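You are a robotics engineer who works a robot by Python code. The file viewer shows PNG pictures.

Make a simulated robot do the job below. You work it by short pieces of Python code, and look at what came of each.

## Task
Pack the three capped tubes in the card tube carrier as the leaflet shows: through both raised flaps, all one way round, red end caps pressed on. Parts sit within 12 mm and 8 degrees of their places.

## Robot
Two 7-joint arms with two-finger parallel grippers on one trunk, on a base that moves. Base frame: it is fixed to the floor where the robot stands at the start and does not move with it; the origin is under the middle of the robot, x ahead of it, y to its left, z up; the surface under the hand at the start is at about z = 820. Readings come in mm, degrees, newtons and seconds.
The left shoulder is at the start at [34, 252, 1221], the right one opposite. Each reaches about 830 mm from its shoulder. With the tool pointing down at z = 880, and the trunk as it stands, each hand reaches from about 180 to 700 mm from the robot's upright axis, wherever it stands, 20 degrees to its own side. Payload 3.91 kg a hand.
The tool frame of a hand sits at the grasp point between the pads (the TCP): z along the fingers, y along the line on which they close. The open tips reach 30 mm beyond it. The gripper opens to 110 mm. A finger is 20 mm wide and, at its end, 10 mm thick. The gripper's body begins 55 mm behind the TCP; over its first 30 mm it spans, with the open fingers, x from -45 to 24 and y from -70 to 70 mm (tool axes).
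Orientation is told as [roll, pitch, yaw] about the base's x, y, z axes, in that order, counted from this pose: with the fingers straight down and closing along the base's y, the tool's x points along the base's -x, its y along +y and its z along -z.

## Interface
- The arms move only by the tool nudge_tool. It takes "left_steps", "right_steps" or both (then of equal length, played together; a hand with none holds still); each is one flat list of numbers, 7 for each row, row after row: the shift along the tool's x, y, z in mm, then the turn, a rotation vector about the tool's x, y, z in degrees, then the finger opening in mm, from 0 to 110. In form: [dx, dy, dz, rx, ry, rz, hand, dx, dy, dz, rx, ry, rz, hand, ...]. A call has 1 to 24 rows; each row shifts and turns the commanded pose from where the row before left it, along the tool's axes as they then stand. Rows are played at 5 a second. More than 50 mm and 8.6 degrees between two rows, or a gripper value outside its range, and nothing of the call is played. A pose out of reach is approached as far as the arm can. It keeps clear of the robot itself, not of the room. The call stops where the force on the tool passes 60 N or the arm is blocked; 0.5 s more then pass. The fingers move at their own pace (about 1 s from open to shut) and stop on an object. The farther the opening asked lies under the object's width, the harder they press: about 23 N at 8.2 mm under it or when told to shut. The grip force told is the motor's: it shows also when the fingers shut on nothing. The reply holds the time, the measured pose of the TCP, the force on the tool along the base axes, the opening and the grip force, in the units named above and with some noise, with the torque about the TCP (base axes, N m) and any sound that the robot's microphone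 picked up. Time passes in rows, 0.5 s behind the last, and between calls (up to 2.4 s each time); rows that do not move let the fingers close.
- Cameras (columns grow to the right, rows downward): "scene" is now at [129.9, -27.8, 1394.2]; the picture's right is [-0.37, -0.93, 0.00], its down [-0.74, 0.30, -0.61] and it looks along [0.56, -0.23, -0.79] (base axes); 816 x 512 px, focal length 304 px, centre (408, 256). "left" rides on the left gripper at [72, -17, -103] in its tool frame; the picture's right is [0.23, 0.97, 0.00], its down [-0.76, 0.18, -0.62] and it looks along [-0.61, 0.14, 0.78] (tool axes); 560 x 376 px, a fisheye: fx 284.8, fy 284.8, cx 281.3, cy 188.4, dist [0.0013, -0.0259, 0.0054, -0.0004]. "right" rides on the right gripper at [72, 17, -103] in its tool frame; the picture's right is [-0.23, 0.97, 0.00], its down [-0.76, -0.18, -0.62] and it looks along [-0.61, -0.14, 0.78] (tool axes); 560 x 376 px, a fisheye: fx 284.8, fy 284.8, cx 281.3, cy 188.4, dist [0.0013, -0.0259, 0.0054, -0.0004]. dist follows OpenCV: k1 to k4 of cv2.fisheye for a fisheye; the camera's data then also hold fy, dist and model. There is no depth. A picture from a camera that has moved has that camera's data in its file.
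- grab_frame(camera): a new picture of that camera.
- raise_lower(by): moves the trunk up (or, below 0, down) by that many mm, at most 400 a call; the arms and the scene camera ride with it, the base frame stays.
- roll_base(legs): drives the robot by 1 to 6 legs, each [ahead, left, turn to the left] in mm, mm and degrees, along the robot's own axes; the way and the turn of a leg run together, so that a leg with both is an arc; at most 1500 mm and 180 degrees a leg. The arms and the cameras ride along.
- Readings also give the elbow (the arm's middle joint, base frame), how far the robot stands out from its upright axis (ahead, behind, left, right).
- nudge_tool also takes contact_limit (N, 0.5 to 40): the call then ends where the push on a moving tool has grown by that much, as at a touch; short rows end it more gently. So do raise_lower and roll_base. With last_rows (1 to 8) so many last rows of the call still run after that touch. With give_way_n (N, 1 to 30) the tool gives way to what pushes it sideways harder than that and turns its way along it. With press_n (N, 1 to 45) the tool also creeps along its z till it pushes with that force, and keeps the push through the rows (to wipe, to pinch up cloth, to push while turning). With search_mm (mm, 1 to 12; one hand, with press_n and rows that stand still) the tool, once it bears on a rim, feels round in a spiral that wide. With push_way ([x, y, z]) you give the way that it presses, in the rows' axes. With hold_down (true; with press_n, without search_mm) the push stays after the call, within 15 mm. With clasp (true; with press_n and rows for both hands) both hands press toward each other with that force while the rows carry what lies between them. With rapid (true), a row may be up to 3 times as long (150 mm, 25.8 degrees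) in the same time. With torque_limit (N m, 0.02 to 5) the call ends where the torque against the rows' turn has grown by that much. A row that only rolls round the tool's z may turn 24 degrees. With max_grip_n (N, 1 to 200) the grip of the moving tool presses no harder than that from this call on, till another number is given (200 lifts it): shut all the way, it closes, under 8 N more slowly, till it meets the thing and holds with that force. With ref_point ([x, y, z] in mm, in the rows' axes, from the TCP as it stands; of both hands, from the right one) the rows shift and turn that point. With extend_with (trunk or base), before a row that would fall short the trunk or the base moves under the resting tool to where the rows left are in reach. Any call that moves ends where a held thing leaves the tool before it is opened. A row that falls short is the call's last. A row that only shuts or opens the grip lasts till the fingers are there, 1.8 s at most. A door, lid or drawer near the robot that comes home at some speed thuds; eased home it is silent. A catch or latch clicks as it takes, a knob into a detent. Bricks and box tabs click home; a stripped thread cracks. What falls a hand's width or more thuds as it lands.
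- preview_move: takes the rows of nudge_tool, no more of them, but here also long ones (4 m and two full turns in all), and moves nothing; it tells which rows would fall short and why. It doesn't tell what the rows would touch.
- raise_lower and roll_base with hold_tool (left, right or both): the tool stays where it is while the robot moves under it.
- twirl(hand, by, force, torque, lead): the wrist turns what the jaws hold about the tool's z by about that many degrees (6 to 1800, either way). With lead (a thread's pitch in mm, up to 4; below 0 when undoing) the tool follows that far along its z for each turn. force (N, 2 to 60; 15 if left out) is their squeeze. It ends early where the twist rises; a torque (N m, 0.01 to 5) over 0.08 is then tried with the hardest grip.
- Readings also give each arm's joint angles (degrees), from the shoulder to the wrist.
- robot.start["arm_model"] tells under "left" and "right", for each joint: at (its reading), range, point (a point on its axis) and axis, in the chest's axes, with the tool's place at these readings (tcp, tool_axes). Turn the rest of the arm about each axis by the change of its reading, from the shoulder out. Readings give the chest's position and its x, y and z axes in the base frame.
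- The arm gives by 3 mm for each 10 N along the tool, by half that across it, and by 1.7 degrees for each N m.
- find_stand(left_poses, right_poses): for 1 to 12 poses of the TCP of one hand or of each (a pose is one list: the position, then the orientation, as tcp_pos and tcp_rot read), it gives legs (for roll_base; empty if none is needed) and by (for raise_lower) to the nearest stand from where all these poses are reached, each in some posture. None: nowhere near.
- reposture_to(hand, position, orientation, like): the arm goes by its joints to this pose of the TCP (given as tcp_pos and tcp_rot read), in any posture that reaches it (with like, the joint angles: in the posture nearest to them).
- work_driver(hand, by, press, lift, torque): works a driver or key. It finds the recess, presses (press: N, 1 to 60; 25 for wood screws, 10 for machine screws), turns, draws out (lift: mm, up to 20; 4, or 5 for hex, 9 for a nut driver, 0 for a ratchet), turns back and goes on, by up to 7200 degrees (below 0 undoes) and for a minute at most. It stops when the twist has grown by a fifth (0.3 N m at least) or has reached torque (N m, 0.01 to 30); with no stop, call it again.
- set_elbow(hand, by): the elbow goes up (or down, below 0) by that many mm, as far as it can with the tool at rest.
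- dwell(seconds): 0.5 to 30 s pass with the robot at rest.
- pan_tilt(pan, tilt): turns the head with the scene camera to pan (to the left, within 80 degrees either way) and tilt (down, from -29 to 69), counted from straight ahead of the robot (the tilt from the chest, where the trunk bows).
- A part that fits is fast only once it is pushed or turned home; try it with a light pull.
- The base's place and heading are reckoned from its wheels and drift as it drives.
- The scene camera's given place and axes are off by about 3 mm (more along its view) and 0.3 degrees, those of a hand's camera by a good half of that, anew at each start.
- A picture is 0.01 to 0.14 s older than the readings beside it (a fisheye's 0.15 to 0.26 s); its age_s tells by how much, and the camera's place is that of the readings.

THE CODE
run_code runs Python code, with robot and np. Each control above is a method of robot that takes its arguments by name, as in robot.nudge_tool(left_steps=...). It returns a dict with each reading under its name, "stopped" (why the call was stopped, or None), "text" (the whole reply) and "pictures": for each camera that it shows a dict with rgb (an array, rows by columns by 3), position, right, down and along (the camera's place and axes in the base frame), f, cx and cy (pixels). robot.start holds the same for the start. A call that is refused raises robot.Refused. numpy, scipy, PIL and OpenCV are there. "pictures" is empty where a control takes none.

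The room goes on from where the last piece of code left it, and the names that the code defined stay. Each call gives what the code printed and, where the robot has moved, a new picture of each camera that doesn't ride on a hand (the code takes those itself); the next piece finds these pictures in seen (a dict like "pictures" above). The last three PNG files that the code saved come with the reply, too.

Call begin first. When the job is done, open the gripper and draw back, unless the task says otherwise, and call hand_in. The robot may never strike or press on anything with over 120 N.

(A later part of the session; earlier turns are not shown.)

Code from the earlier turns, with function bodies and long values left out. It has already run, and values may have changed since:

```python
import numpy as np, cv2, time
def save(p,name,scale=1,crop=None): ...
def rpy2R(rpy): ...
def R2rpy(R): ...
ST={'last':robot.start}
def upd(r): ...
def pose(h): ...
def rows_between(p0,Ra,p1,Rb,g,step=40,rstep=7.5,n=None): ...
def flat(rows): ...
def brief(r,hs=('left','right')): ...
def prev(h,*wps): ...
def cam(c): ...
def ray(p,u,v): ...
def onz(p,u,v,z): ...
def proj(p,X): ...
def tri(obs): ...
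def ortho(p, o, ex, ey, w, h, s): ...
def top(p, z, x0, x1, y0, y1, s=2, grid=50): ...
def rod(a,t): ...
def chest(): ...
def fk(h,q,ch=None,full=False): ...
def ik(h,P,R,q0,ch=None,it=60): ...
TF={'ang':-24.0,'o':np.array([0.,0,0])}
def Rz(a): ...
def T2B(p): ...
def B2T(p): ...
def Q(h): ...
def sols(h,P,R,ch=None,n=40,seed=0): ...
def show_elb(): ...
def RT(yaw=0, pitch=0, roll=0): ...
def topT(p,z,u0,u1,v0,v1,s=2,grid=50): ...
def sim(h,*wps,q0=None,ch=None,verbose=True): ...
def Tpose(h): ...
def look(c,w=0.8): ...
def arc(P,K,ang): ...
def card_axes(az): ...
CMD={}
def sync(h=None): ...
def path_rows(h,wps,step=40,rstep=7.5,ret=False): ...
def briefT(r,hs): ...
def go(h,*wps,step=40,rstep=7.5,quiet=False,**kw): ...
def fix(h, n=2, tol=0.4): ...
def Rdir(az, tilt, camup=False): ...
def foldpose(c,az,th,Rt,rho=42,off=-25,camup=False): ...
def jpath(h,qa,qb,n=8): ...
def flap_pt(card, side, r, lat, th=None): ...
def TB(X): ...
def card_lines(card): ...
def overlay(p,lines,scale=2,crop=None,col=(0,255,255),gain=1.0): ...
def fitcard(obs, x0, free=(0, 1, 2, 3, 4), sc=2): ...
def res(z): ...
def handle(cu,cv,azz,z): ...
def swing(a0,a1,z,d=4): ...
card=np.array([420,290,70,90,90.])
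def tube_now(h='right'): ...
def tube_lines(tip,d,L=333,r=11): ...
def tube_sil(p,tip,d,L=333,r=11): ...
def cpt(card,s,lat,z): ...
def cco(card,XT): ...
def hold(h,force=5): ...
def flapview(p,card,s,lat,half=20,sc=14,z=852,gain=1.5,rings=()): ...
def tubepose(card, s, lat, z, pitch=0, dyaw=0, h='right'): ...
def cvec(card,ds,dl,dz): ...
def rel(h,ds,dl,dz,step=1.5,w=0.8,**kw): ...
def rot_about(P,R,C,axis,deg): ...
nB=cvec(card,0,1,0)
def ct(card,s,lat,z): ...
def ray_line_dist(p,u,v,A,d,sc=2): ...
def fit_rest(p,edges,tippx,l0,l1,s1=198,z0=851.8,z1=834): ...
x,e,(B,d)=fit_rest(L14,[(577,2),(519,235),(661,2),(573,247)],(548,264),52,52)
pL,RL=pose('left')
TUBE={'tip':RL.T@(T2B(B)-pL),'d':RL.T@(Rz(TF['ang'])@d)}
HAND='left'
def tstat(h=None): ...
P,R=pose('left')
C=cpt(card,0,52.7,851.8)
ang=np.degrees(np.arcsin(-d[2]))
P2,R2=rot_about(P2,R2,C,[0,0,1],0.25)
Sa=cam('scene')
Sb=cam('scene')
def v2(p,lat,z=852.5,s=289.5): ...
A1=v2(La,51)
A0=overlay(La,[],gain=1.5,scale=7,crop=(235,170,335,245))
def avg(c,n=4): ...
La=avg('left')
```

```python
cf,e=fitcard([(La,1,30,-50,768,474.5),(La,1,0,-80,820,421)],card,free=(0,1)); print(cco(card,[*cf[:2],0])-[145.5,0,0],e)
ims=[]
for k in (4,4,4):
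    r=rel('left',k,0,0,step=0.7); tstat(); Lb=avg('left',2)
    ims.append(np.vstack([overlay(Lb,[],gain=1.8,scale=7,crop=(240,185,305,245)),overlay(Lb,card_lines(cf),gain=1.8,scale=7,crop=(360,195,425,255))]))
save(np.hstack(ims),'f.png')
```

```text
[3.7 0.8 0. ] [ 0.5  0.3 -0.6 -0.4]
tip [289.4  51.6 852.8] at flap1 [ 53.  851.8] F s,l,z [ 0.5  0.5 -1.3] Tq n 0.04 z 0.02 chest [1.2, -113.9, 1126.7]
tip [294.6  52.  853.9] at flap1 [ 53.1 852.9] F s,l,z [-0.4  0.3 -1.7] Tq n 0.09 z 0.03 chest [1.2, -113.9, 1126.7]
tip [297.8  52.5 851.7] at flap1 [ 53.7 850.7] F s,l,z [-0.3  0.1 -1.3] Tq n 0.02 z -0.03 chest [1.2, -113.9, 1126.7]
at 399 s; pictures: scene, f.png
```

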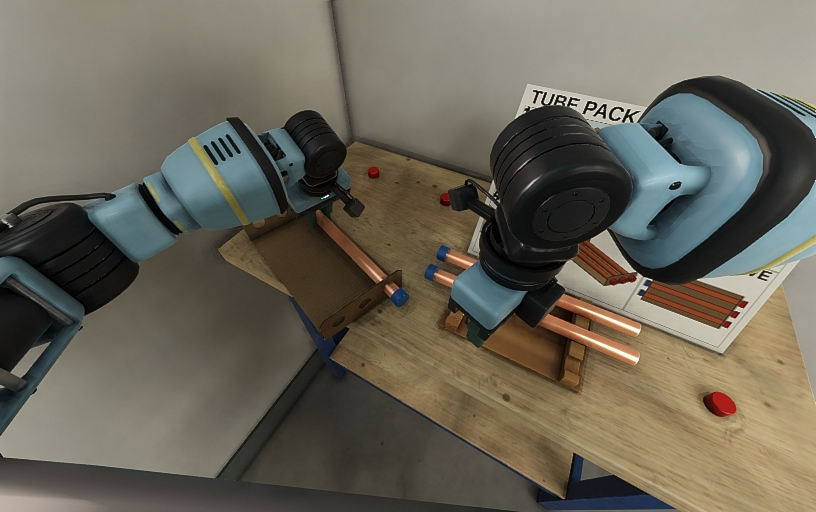

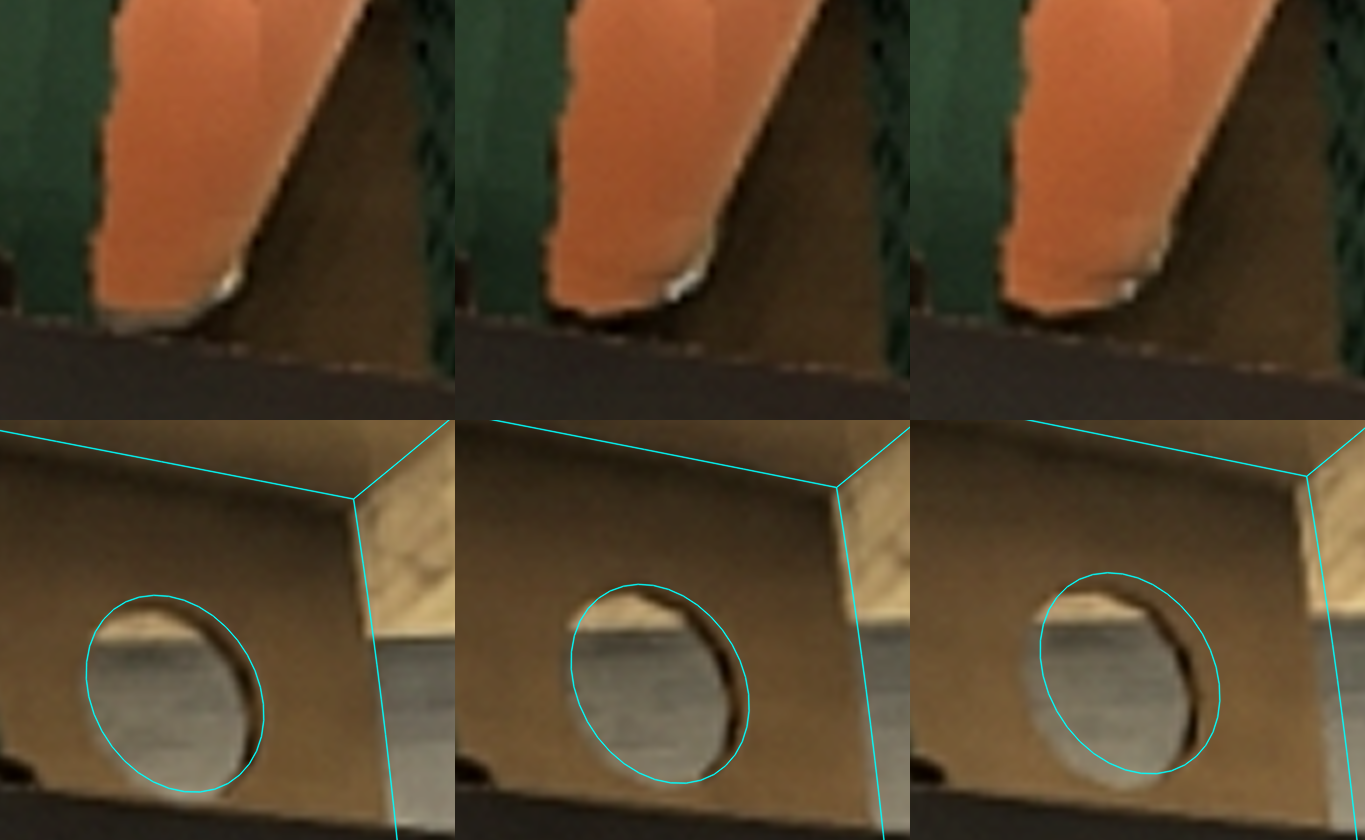

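```python
np.set_printoptions(precision=2)
for i in range(3):
    r=upd(robot.dwell(seconds=.5)); Lb=cam('left'); p,R=pose('left'); print(R.T@(Lb['position']-p),R.T@Lb['along']*100,r['left_tcp_pos'],r['left_tcp_rot'])
np.set_printoptions(precision=1)
save(overlay(Lb,card_lines(cf)+tube_sil(Lb,*tube_now('left')),gain=1.3),'l.png')
Sb=cam('scene'); save(overlay(Sb,card_lines(cf),scale=5,crop=(220,180,470,370)),'s.png')
```

```text
[  71.77  -15.79 -104.59] [-60.67  14.03  78.25] [595.8, 116.3, 865.8] [0.1, -20.5, 46.1]
[  71.71  -15.86 -104.56] [-60.66  14.02  78.25] [595.8, 116.3, 865.8] [0.1, -20.5, 46.1]
[  71.71  -15.86 -104.56] [-60.67  14.02  78.25] [595.8, 116.3, 865.8] [0.1, -20.5, 46.1]
at 400 s; pictures: scene, l.png, s.png
```

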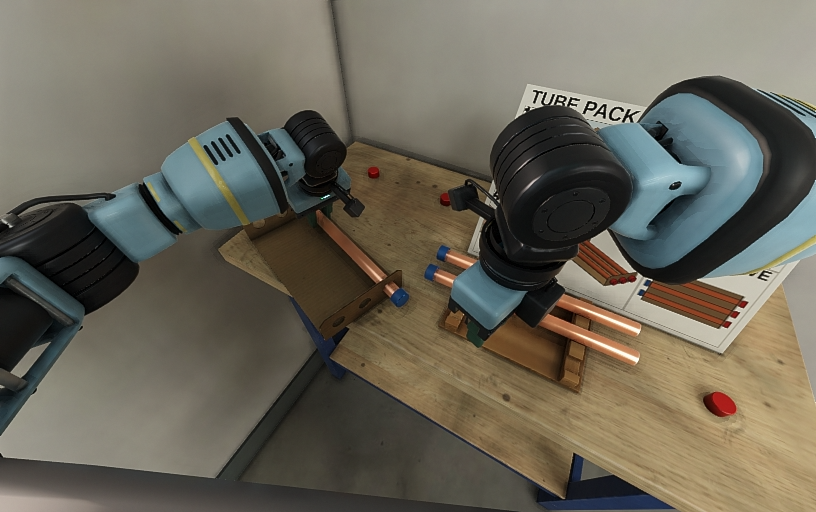

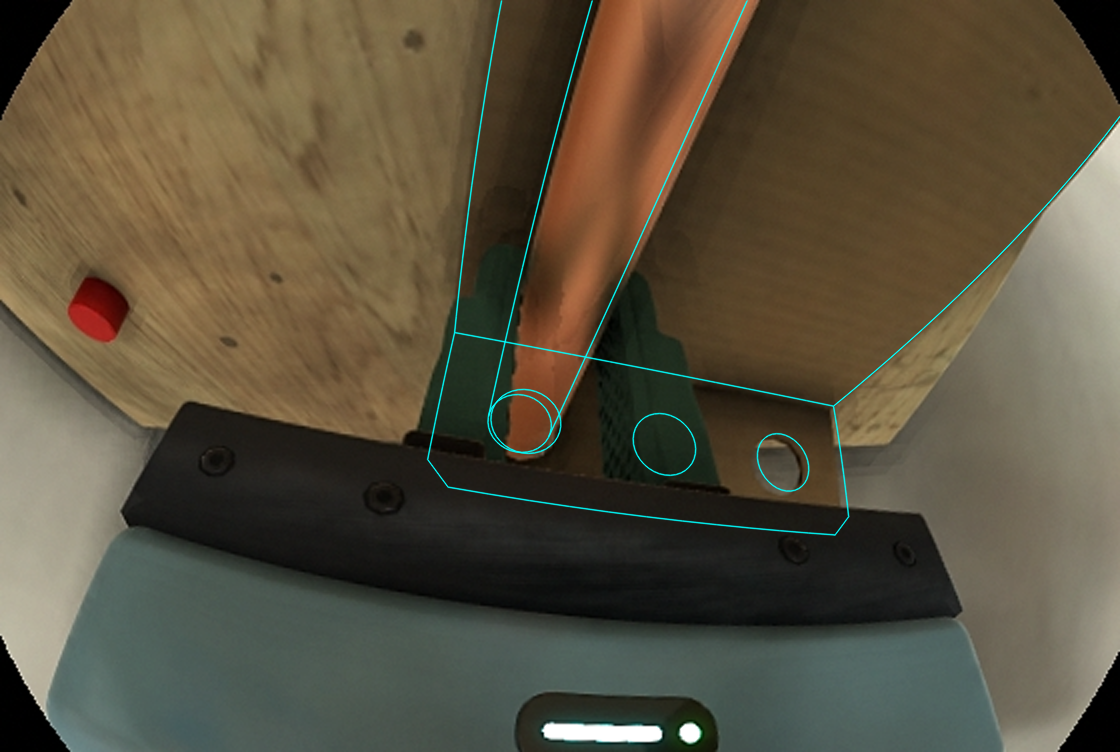

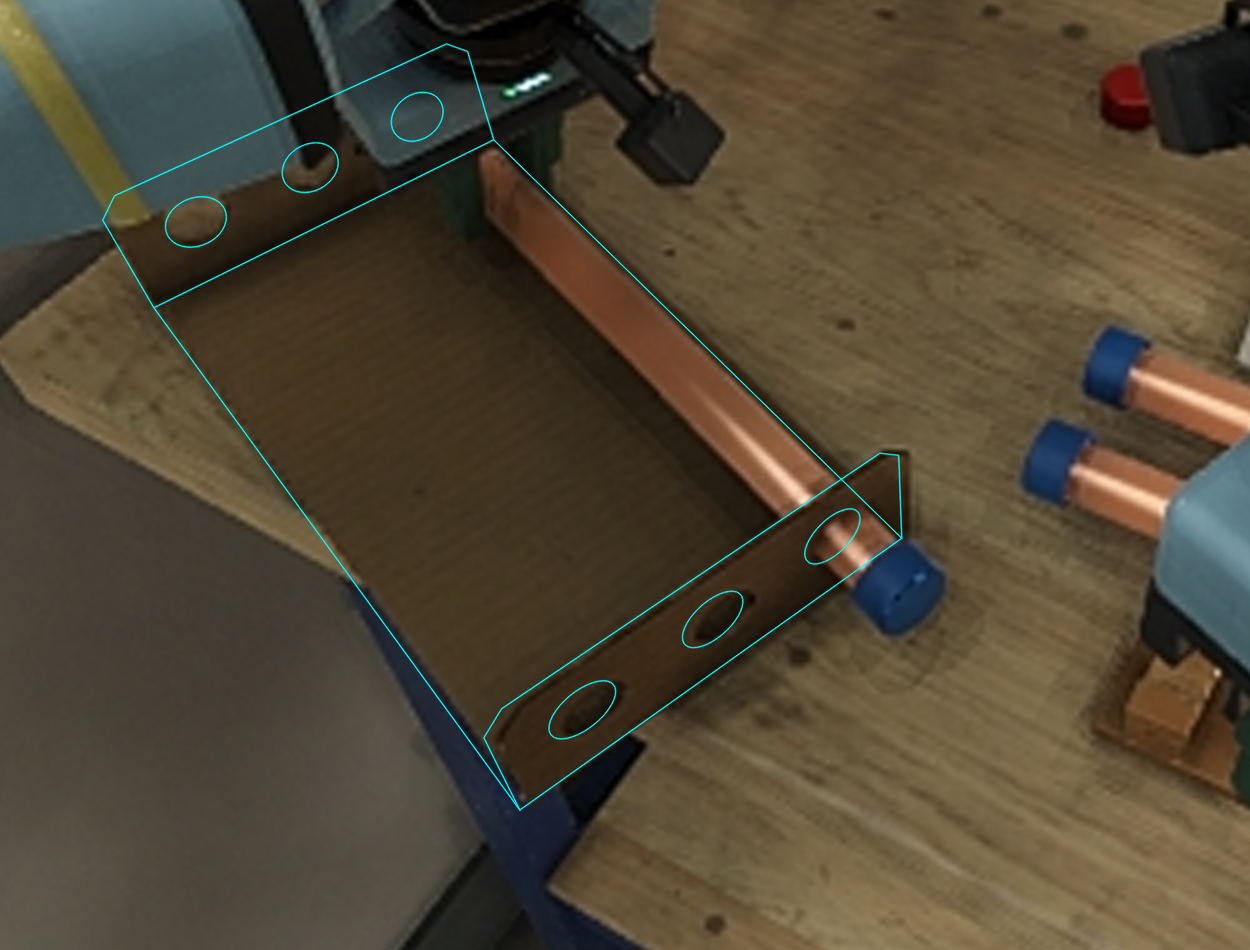

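```python
def strip(p,c_):
    return np.vstack([overlay(p,[],gain=1.8,scale=7,crop=(240,185,305,245)),overlay(p,card_lines(c_),gain=1.8,scale=7,crop=(360,195,425,255))])
ims=[]
rel('left',-2,0,0,step=0.7)
for k in ((0,-0.6,-1.5),(3,0,0),(4,0,0)):
    r=rel('left',*k,step=0.7); tstat(); Lb=avg('left',2); ims.append(strip(Lb,cf))
save(np.hstack(ims),'f.png')
```

```text
tip [295.9  51.4 850.1] at flap1 [ 53.2 851.2] F s,l,z [ 1.   0.2 -0.4] Tq n -0.16 z 0.06 chest [1.2, -113.9, 1126.7]
tip [299.5  52.9 851.6] at flap1 [ 54.4 852.2] F s,l,z [ 0.1 -0.2 -1.2] Tq n -0.08 z -0.04 chest [1.2, -113.9, 1126.7]
tip [302.1  50.1 850.7] at flap1 [ 51.8 850.7] F s,l,z [ 0.1  0.2 -0.9] Tq n -0.07 z 0.07 chest [1.2, -113.9, 1126.7]
at 407 s; pictures: scene, f.png
```

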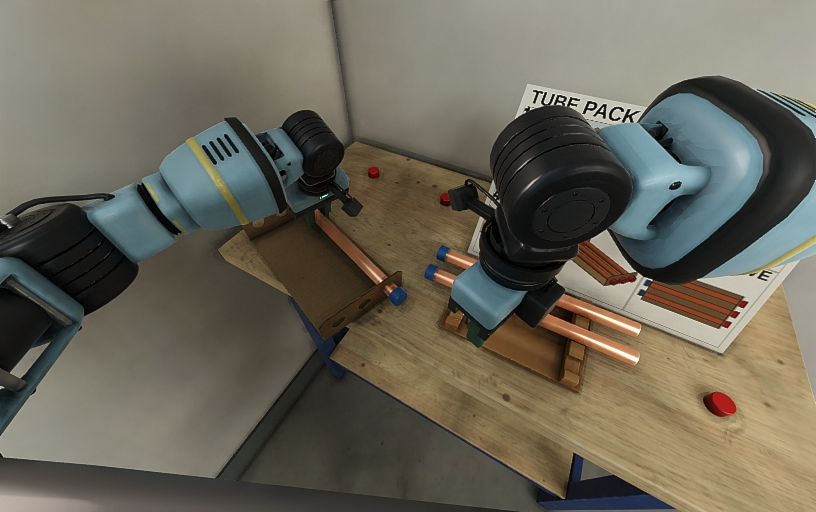

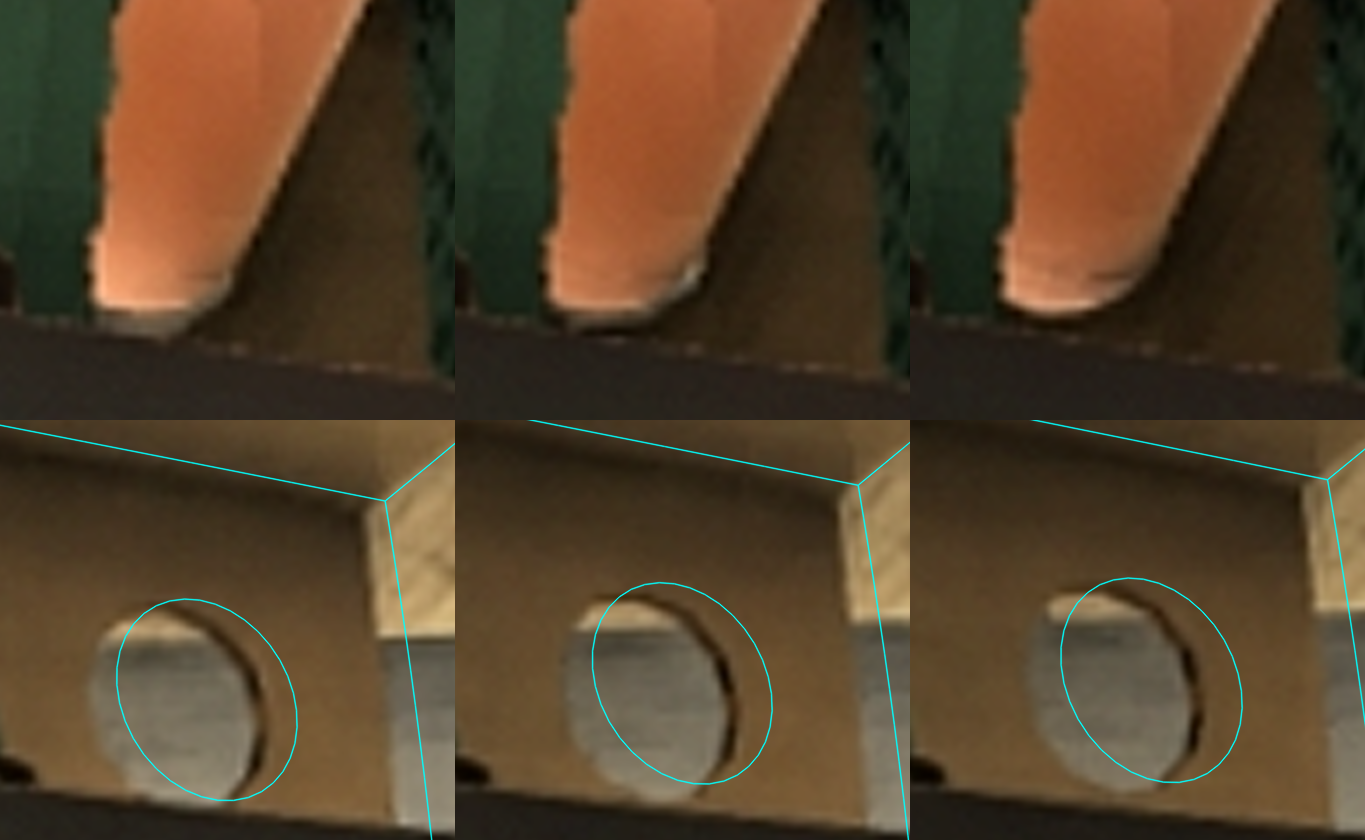

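```python
ims=[strip(Lb,cf)]
for k in ((3,0,0),(3,0,0)):
    r=rel('left',*k,step=0.7); tstat(); Lb=avg('left',2); ims.append(strip(Lb,cf))
save(np.hstack(ims),'f.png'); save(overlay(Lb,card_lines(cf),gain=1.3),'l.png')
```

```text
tip [305.5  51.5 851.7] at flap1 [ 53.2 851.2] F s,l,z [ 1.4 -0.4 -1.1] Tq n -0.00 z 0.05 chest [1.2, -113.9, 1126.7]
tip [308.7  50.4 851.5] at flap1 [ 52.7 851.5] F s,l,z [ 0.3  0.4 -0.9] Tq n -0.06 z 0.09 chest [1.2, -114.0, 1126.7]
at 412 s; pictures: scene, f.png, l.png
```

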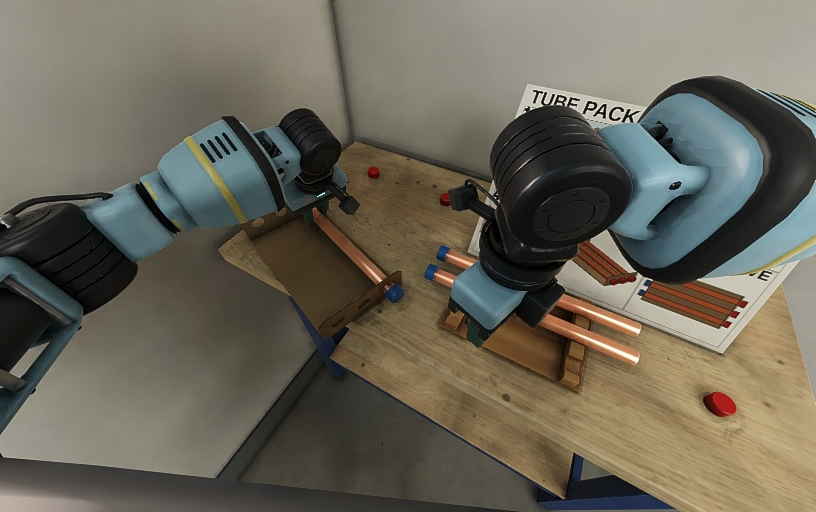

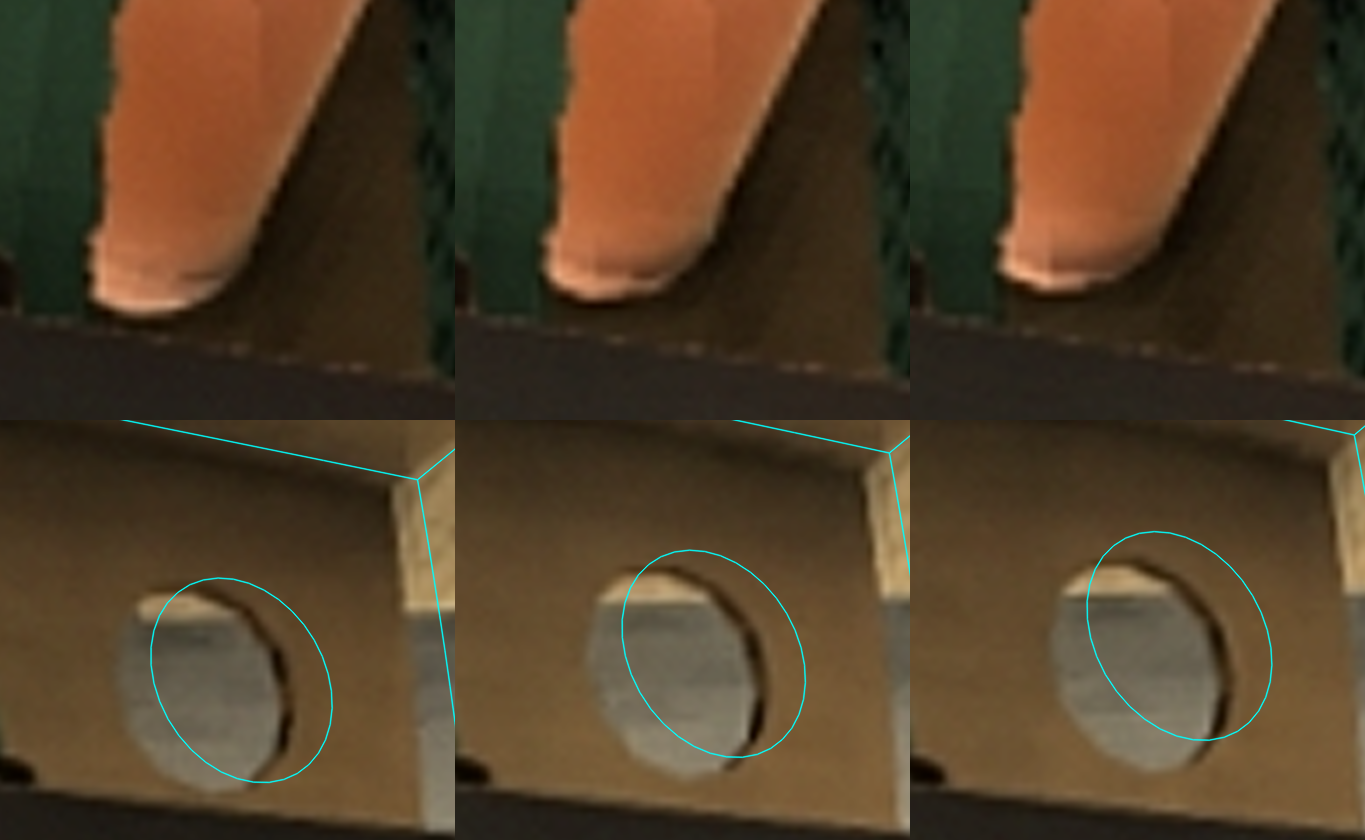

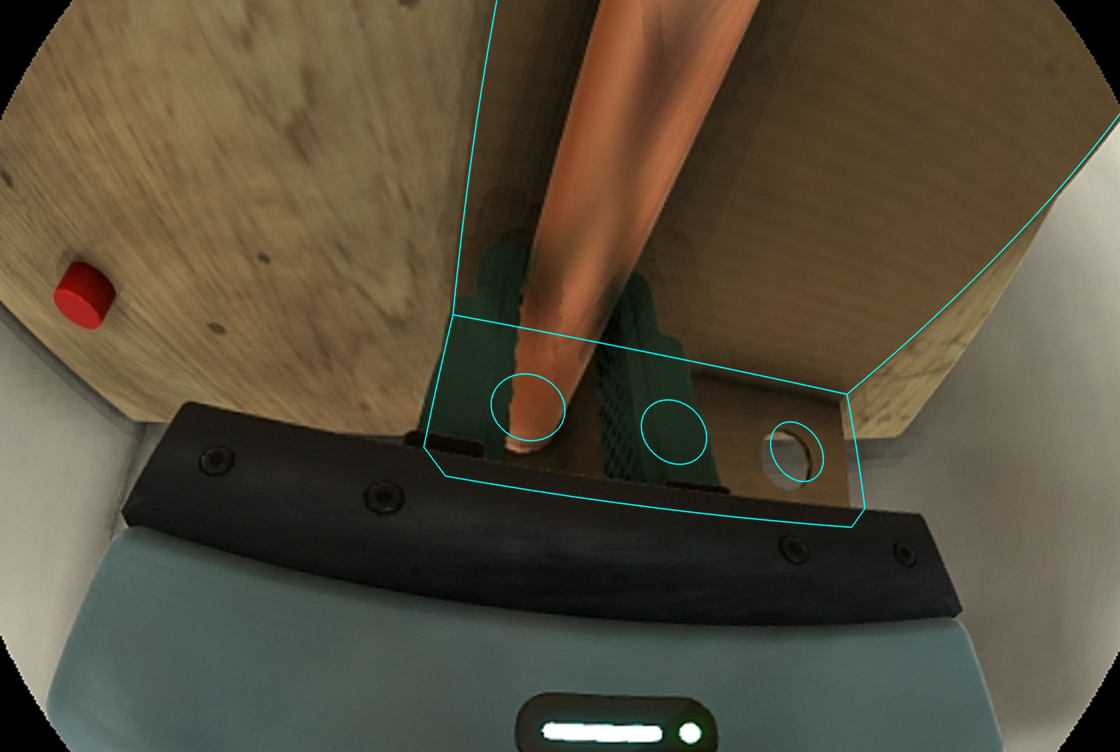

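```python
ims=[]
for k in ((3,0,0.5),(4,0,0),(4,0,0)):
    r=rel('left',*k,step=0.8,contact_limit=3); tstat(); Lb=avg('left',2); ims.append(strip(Lb,cf))
save(np.hstack(ims),'f.png')
Sb=cam('scene'); save(overlay(Sb,card_lines(cf),scale=5,crop=(220,180,470,370)),'s.png')
```

```text
tip [311.6  51.7 851.7] at flap1 [ 52.9 850.7] F s,l,z [ 0.1  0.1 -0.8] Tq n 0.06 z 0.00 chest [1.2, -113.9, 1126.7]
tip [316.1  51.4 851.2] at flap1 [ 53.2 851.2] F s,l,z [ 0.  -0.6 -0.1] Tq n 0.02 z -0.06 chest [1.2, -113.9, 1126.8]
tip [318.7  51.8 852.1] at flap1 [ 53.  850.5] F s,l,z [-0.8 -0.6 -1.2] Tq n 0.04 z 0.02 chest [1.2, -113.9, 1126.8]
at 418 s; pictures: scene, f.png, s.png
```

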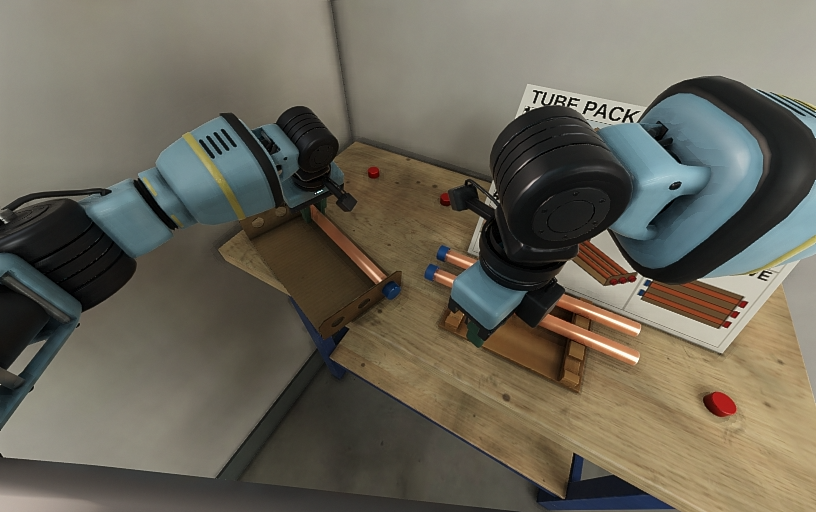

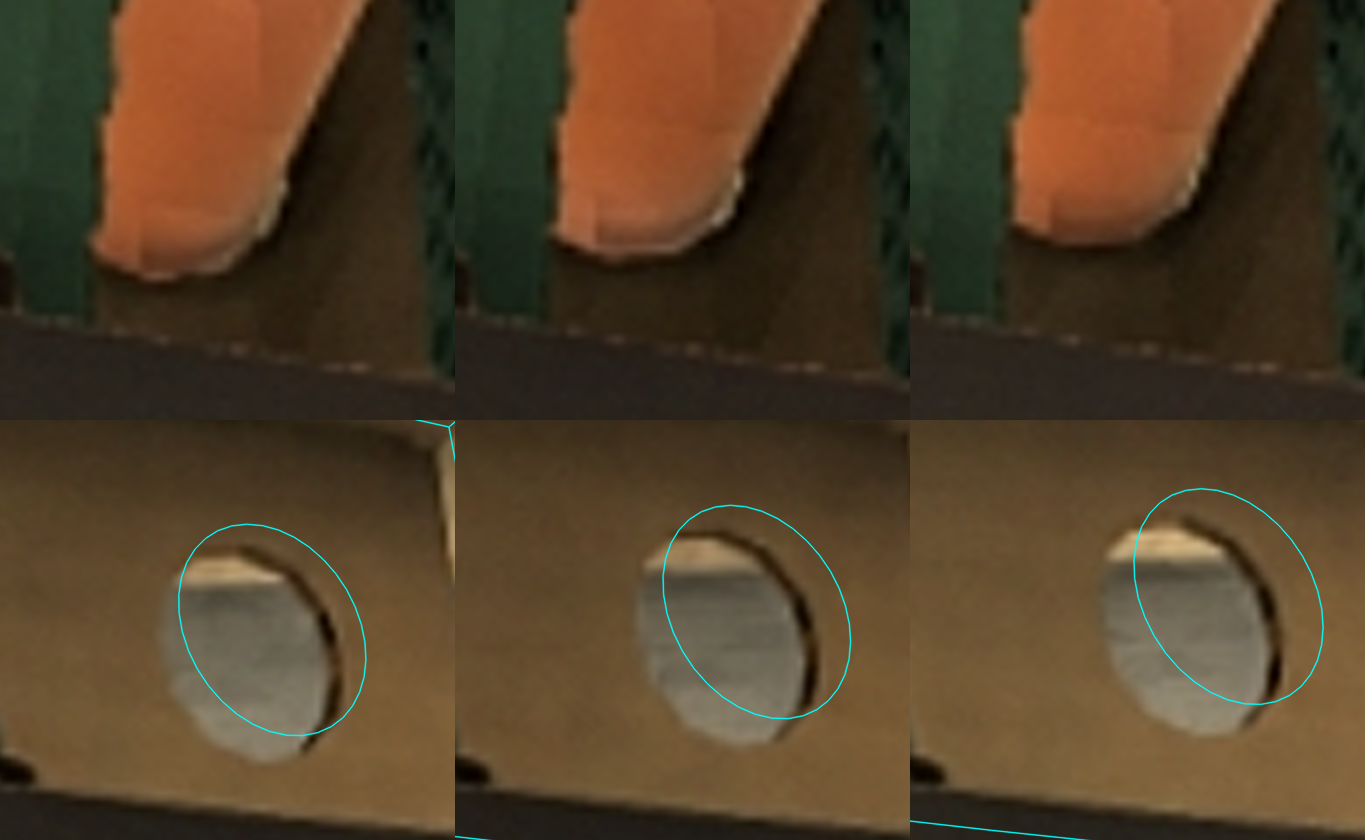

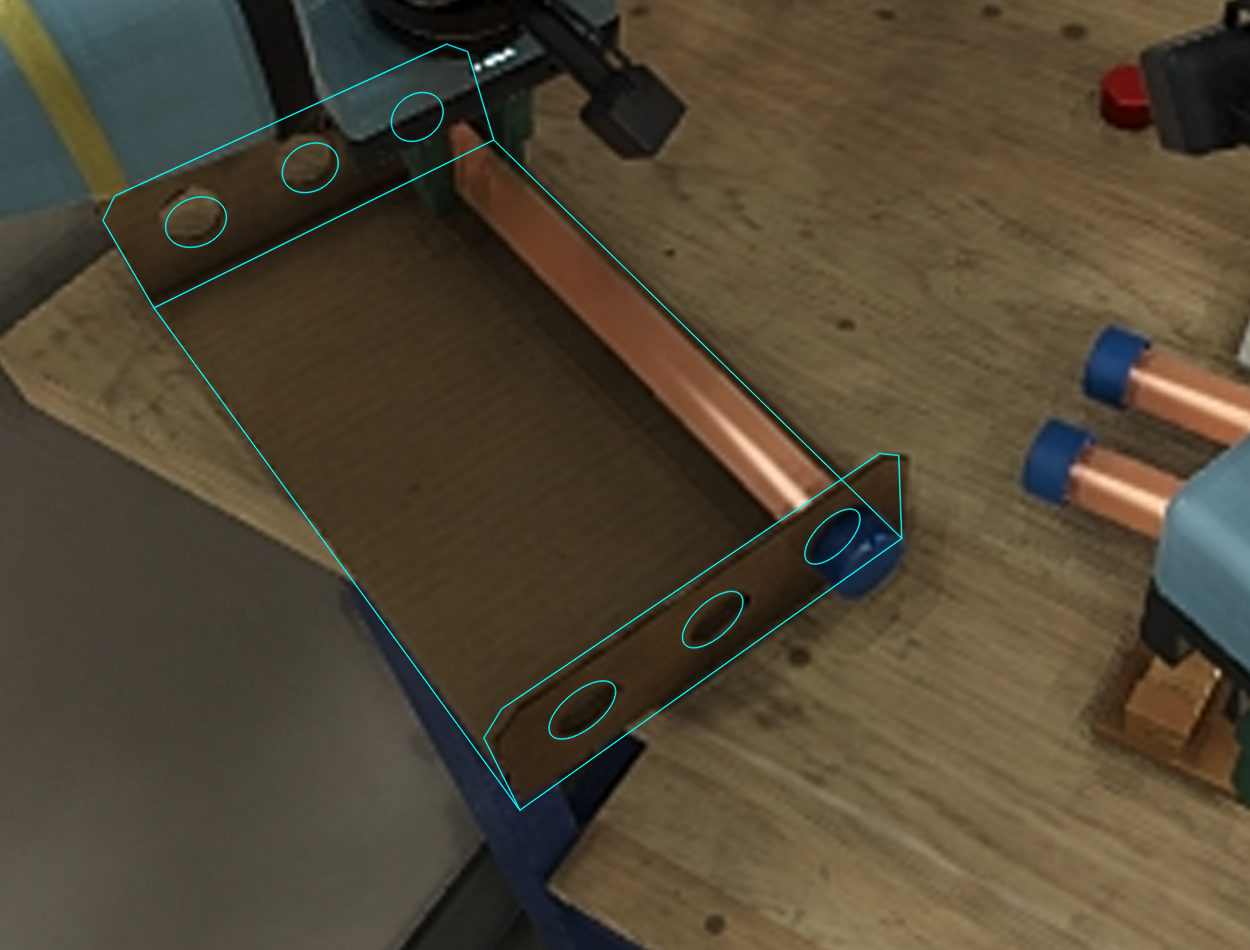

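```python
rel('left',0,0,-0.5,step=0.5); go('left',(None,None,34)); upd(robot.dwell(seconds=.5))
p,R=CMD['left']; go('left',(p-R[:,2]*75,R),step=8)
go('left',(cpt(card,170,15,945),RT(20)),(cpt(card,145,10,945),RT(-20)),step=15); 
L15=look('left',1); save(overlay(L15,card_lines(cf),gain=1.3),'l.png')
```

```text
t=419.6 stopped=None
 left T pos [504.2 369.1 865.6] rot [  0.  -20.3  70.1] F(T) [-1.   0.7  0.9] Tq [0.02, 0.0, -0.01] w 34.1 gf 0.1 elbow [ 180.8  375.9 1043.8]
t=422.6 stopped=None
 left T pos [494.5 344.8 936.1] rot [  0.  -20.3  70.1] F(T) [ 0.2 -0.1  0.4] Tq [-0.01, -0.03, 0.02] w 34.1 gf 0.1 elbow [ 179.1  377.3 1073.4]
t=425.9 stopped=None
 left T pos [429.5 284.9 947.8] rot [  0.2   0.1 -20.3] F(T) [-0.5 -0.1 -0.4] Tq [0.0, -0.03, 0.01] w 34.1 gf 0.0 elbow [ 152.3  406.1 1077.7]
at 427 s; pictures: scene, l.png
```

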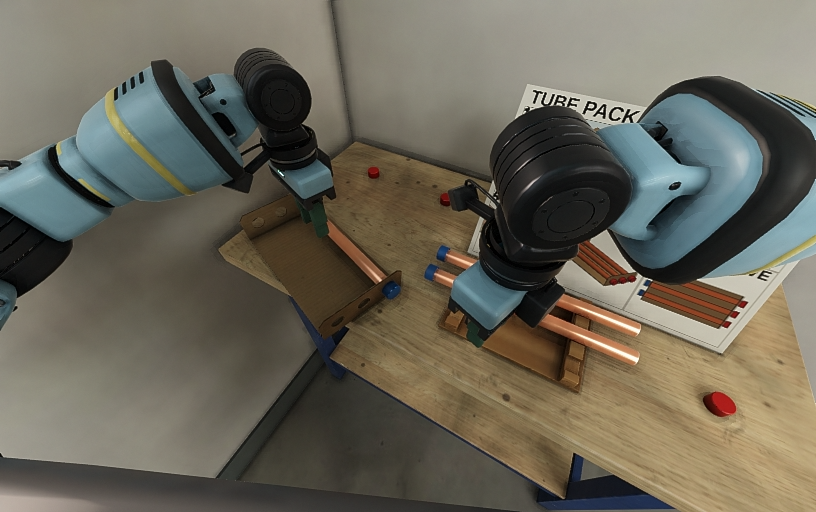

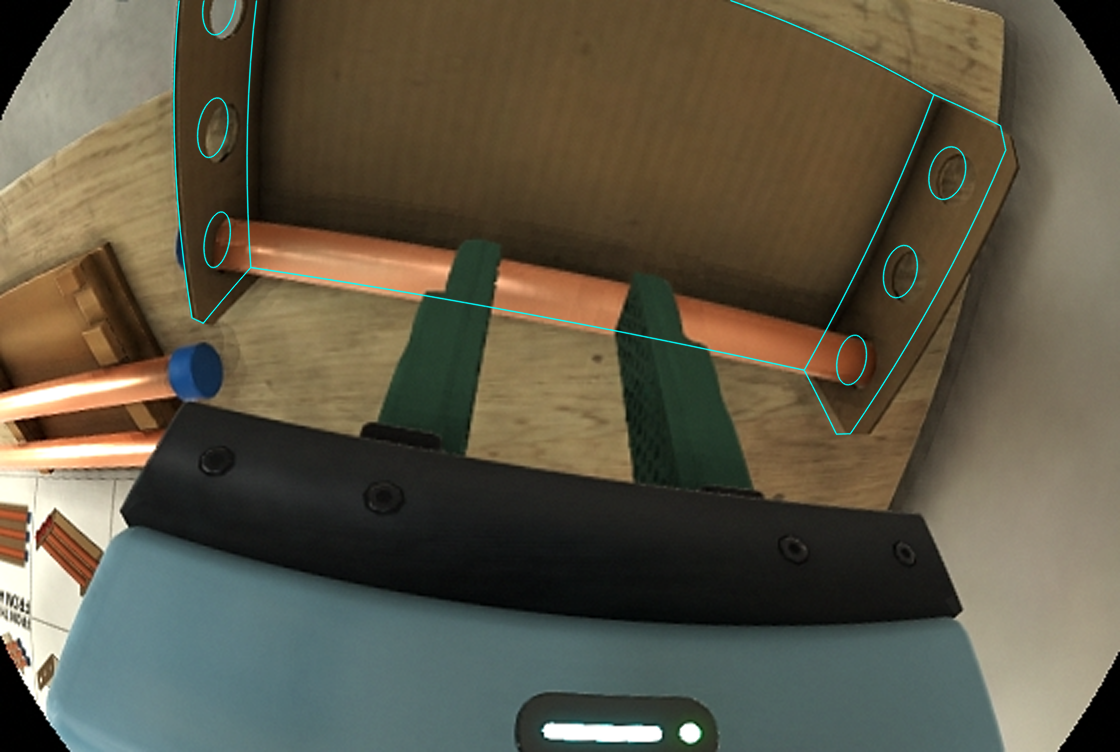

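```python
save(np.hstack([overlay(L15,[],gain=1.5,scale=4,crop=(70,0,170,180)),overlay(L15,[],gain=1.5,scale=4,crop=(390,40,530,220))]),'l.png')
ob=[(L15,-1,30,0,217,132),(L15,-1,58,72,193,317),(L15,-1,0,80,255,270),(L15,1,30,-50,952,177),(L15,1,30,0,905,275),(L15,1,0,-80,936,98),(L15,1,58,-72,1017,168),(L15,1,58,72,871,432)]
c3,e=fitcard(ob,cf); print(c3,e,cco(card,[*c3[:2],0]))
save(overlay(L15,card_lines(c3),gain=1.3),'l2.png')
```

```text
[423.6 294.1  70.   89.4  79.4] [-1.  -0.8  0.3  1.7 -1.  -0.2  1.6  1.3  1.8  0.7 -0.6 -0.4  1.6 -2.5 -1.9  2.3] [150.6   1.9   0. ]
at 427 s; pictures: l.png, l2.png
```

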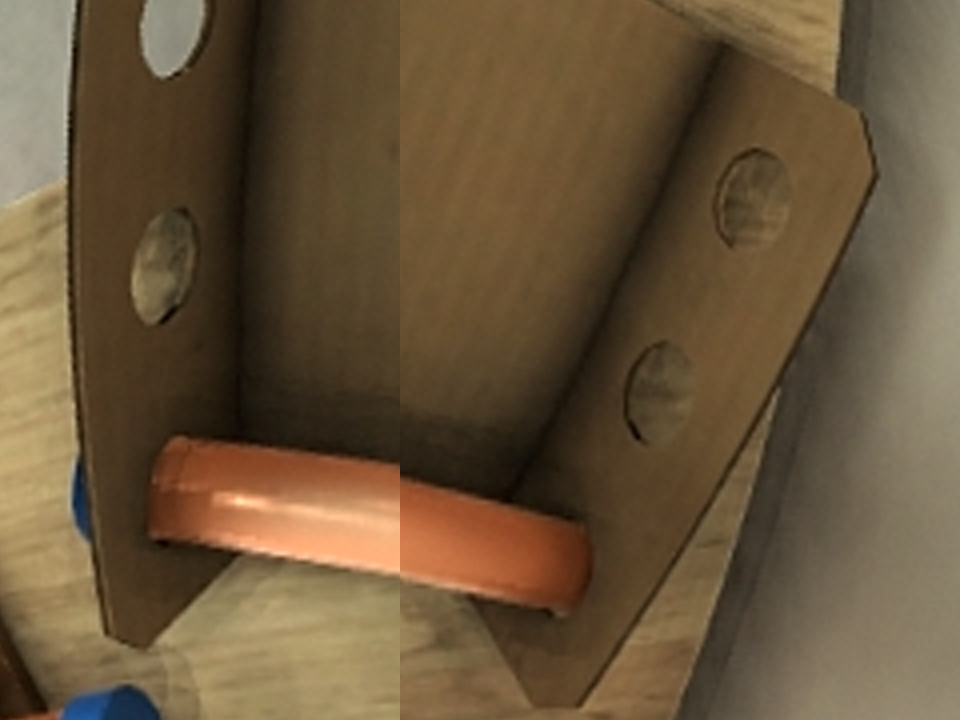

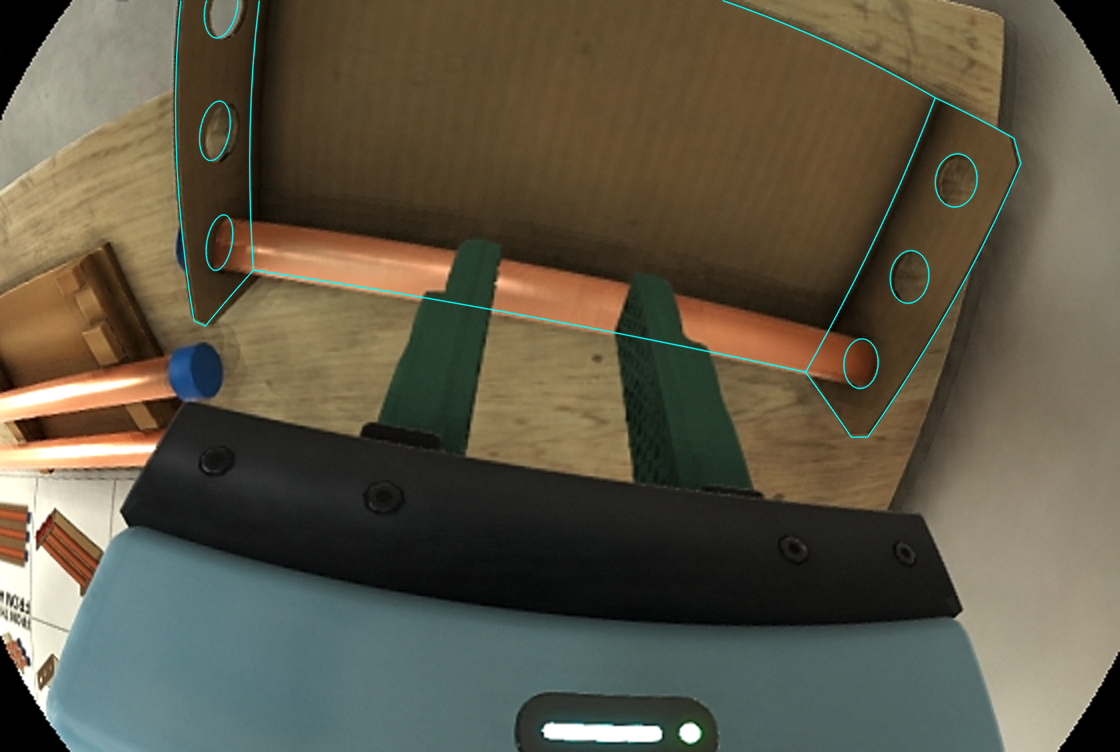

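```python
card=c3.copy()
wl=[(cpt(card,292,-10,935),RT(-20),36),(cpt(card,292,-10,895),RT(-20))]
sim('left',*wl)
go('left',wl[0],step=15); upd(robot.dwell(seconds=.6)); La=cam('left'); save(overlay(La,card_lines(card),gain=1.3),'l0.png')
go('left',wl[1],step=4,contact_limit=3)
go('left',(cpt(card,290.5,-10,895),RT(-20),22),step=1,quiet=True); 
for g in (16,10,6,0): go('left',(None,None,g),quiet=True)
briefT(ST['last'],('left',)); go('left',(None,None,30)); upd(robot.dwell(seconds=.5))
go('left',(cpt(card,290.5,-10,935),RT(-20)),step=10)
La=look('left'); save(overlay(La,card_lines([*card[:3],90,90]),gain=1.3),'l.png')
go('left',(cpt(card,145,10,945),RT(-20)),step=15); L15=look('left',1); save(overlay(L15,card_lines([*card[:3],90,90]),gain=1.3),'l2.png')
```

```text
ok [111.7  34.1 -73.7  58.9  78.6 -97.6 -20.8] elbow [ 159.2  401.8 1090.3] wrist [ 464.1  435.3 1125. ] elbow vmax 410
ok [108.1  34.  -74.5  58.5  77.6 -93.6 -21. ] elbow [ 157.7  400.5 1071.9] wrist [ 464.1  435.3 1085. ] elbow vmax 401
t=429.4 stopped=None
 left T pos [463.7 433.8 934.7] rot [  0.2   0.3 -20.3] F(T) [ 0.2 -0.4  0.3] Tq [-0.02, 0.04, 0.01] w 36.1 gf 0.2 elbow [ 161.3  402.5 1086.5]
t=432.3 stopped=None
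 left T pos [464.1 432.8 897.6] rot [  0.3   0.3 -20.2] F(T) [-0.3  0.4 -0.3] Tq [0.02, -0.02, -0.02] w 36.1 gf 0.1 elbow [ 156.2  400.3 1073.2]
t=436.0 stopped=None
 left T pos [463.5 432.  897.7] rot [  0.4   0.3 -20.2] F(T) [ 0.2 -0.   0.4] Tq [0.02, -0.02, 0.07] w 2.1 gf 22.7 elbow [ 156.2  400.3 1073.2]
t=436.8 stopped=None
 left T pos [463.4 432.1 897.7] rot [ -0.   -0.1 -20.2] F(T) [ 0.5 -0.6  0.3] Tq [0.01, 0.0, -0.01] w 30.6 gf 0.1 elbow [ 155.8  402.  1071. ]
t=438.6 stopped=None
 left T pos [465.1 430.9 935.6] rot [ -0.   -0.1 -20.2] F(T) [-0.3 -0.3 -0.6] Tq [0.0, 0.0, 0.0] w 30.6 gf 0.0 elbow [ 158.5  406.  1087.4]
t=441.7 stopped=None
 left T pos [432.3 288.5 945.3] rot [ -0.2   0.2 -20.2] F(T) [-0.1 -0.2 -0.5] Tq [-0.04, -0.05, -0.01] w 30.6 gf 0.0 elbow [ 157.3  405.5 1077.1]
at 443 s; pictures: scene, l0.png, l.png, l2.png
```

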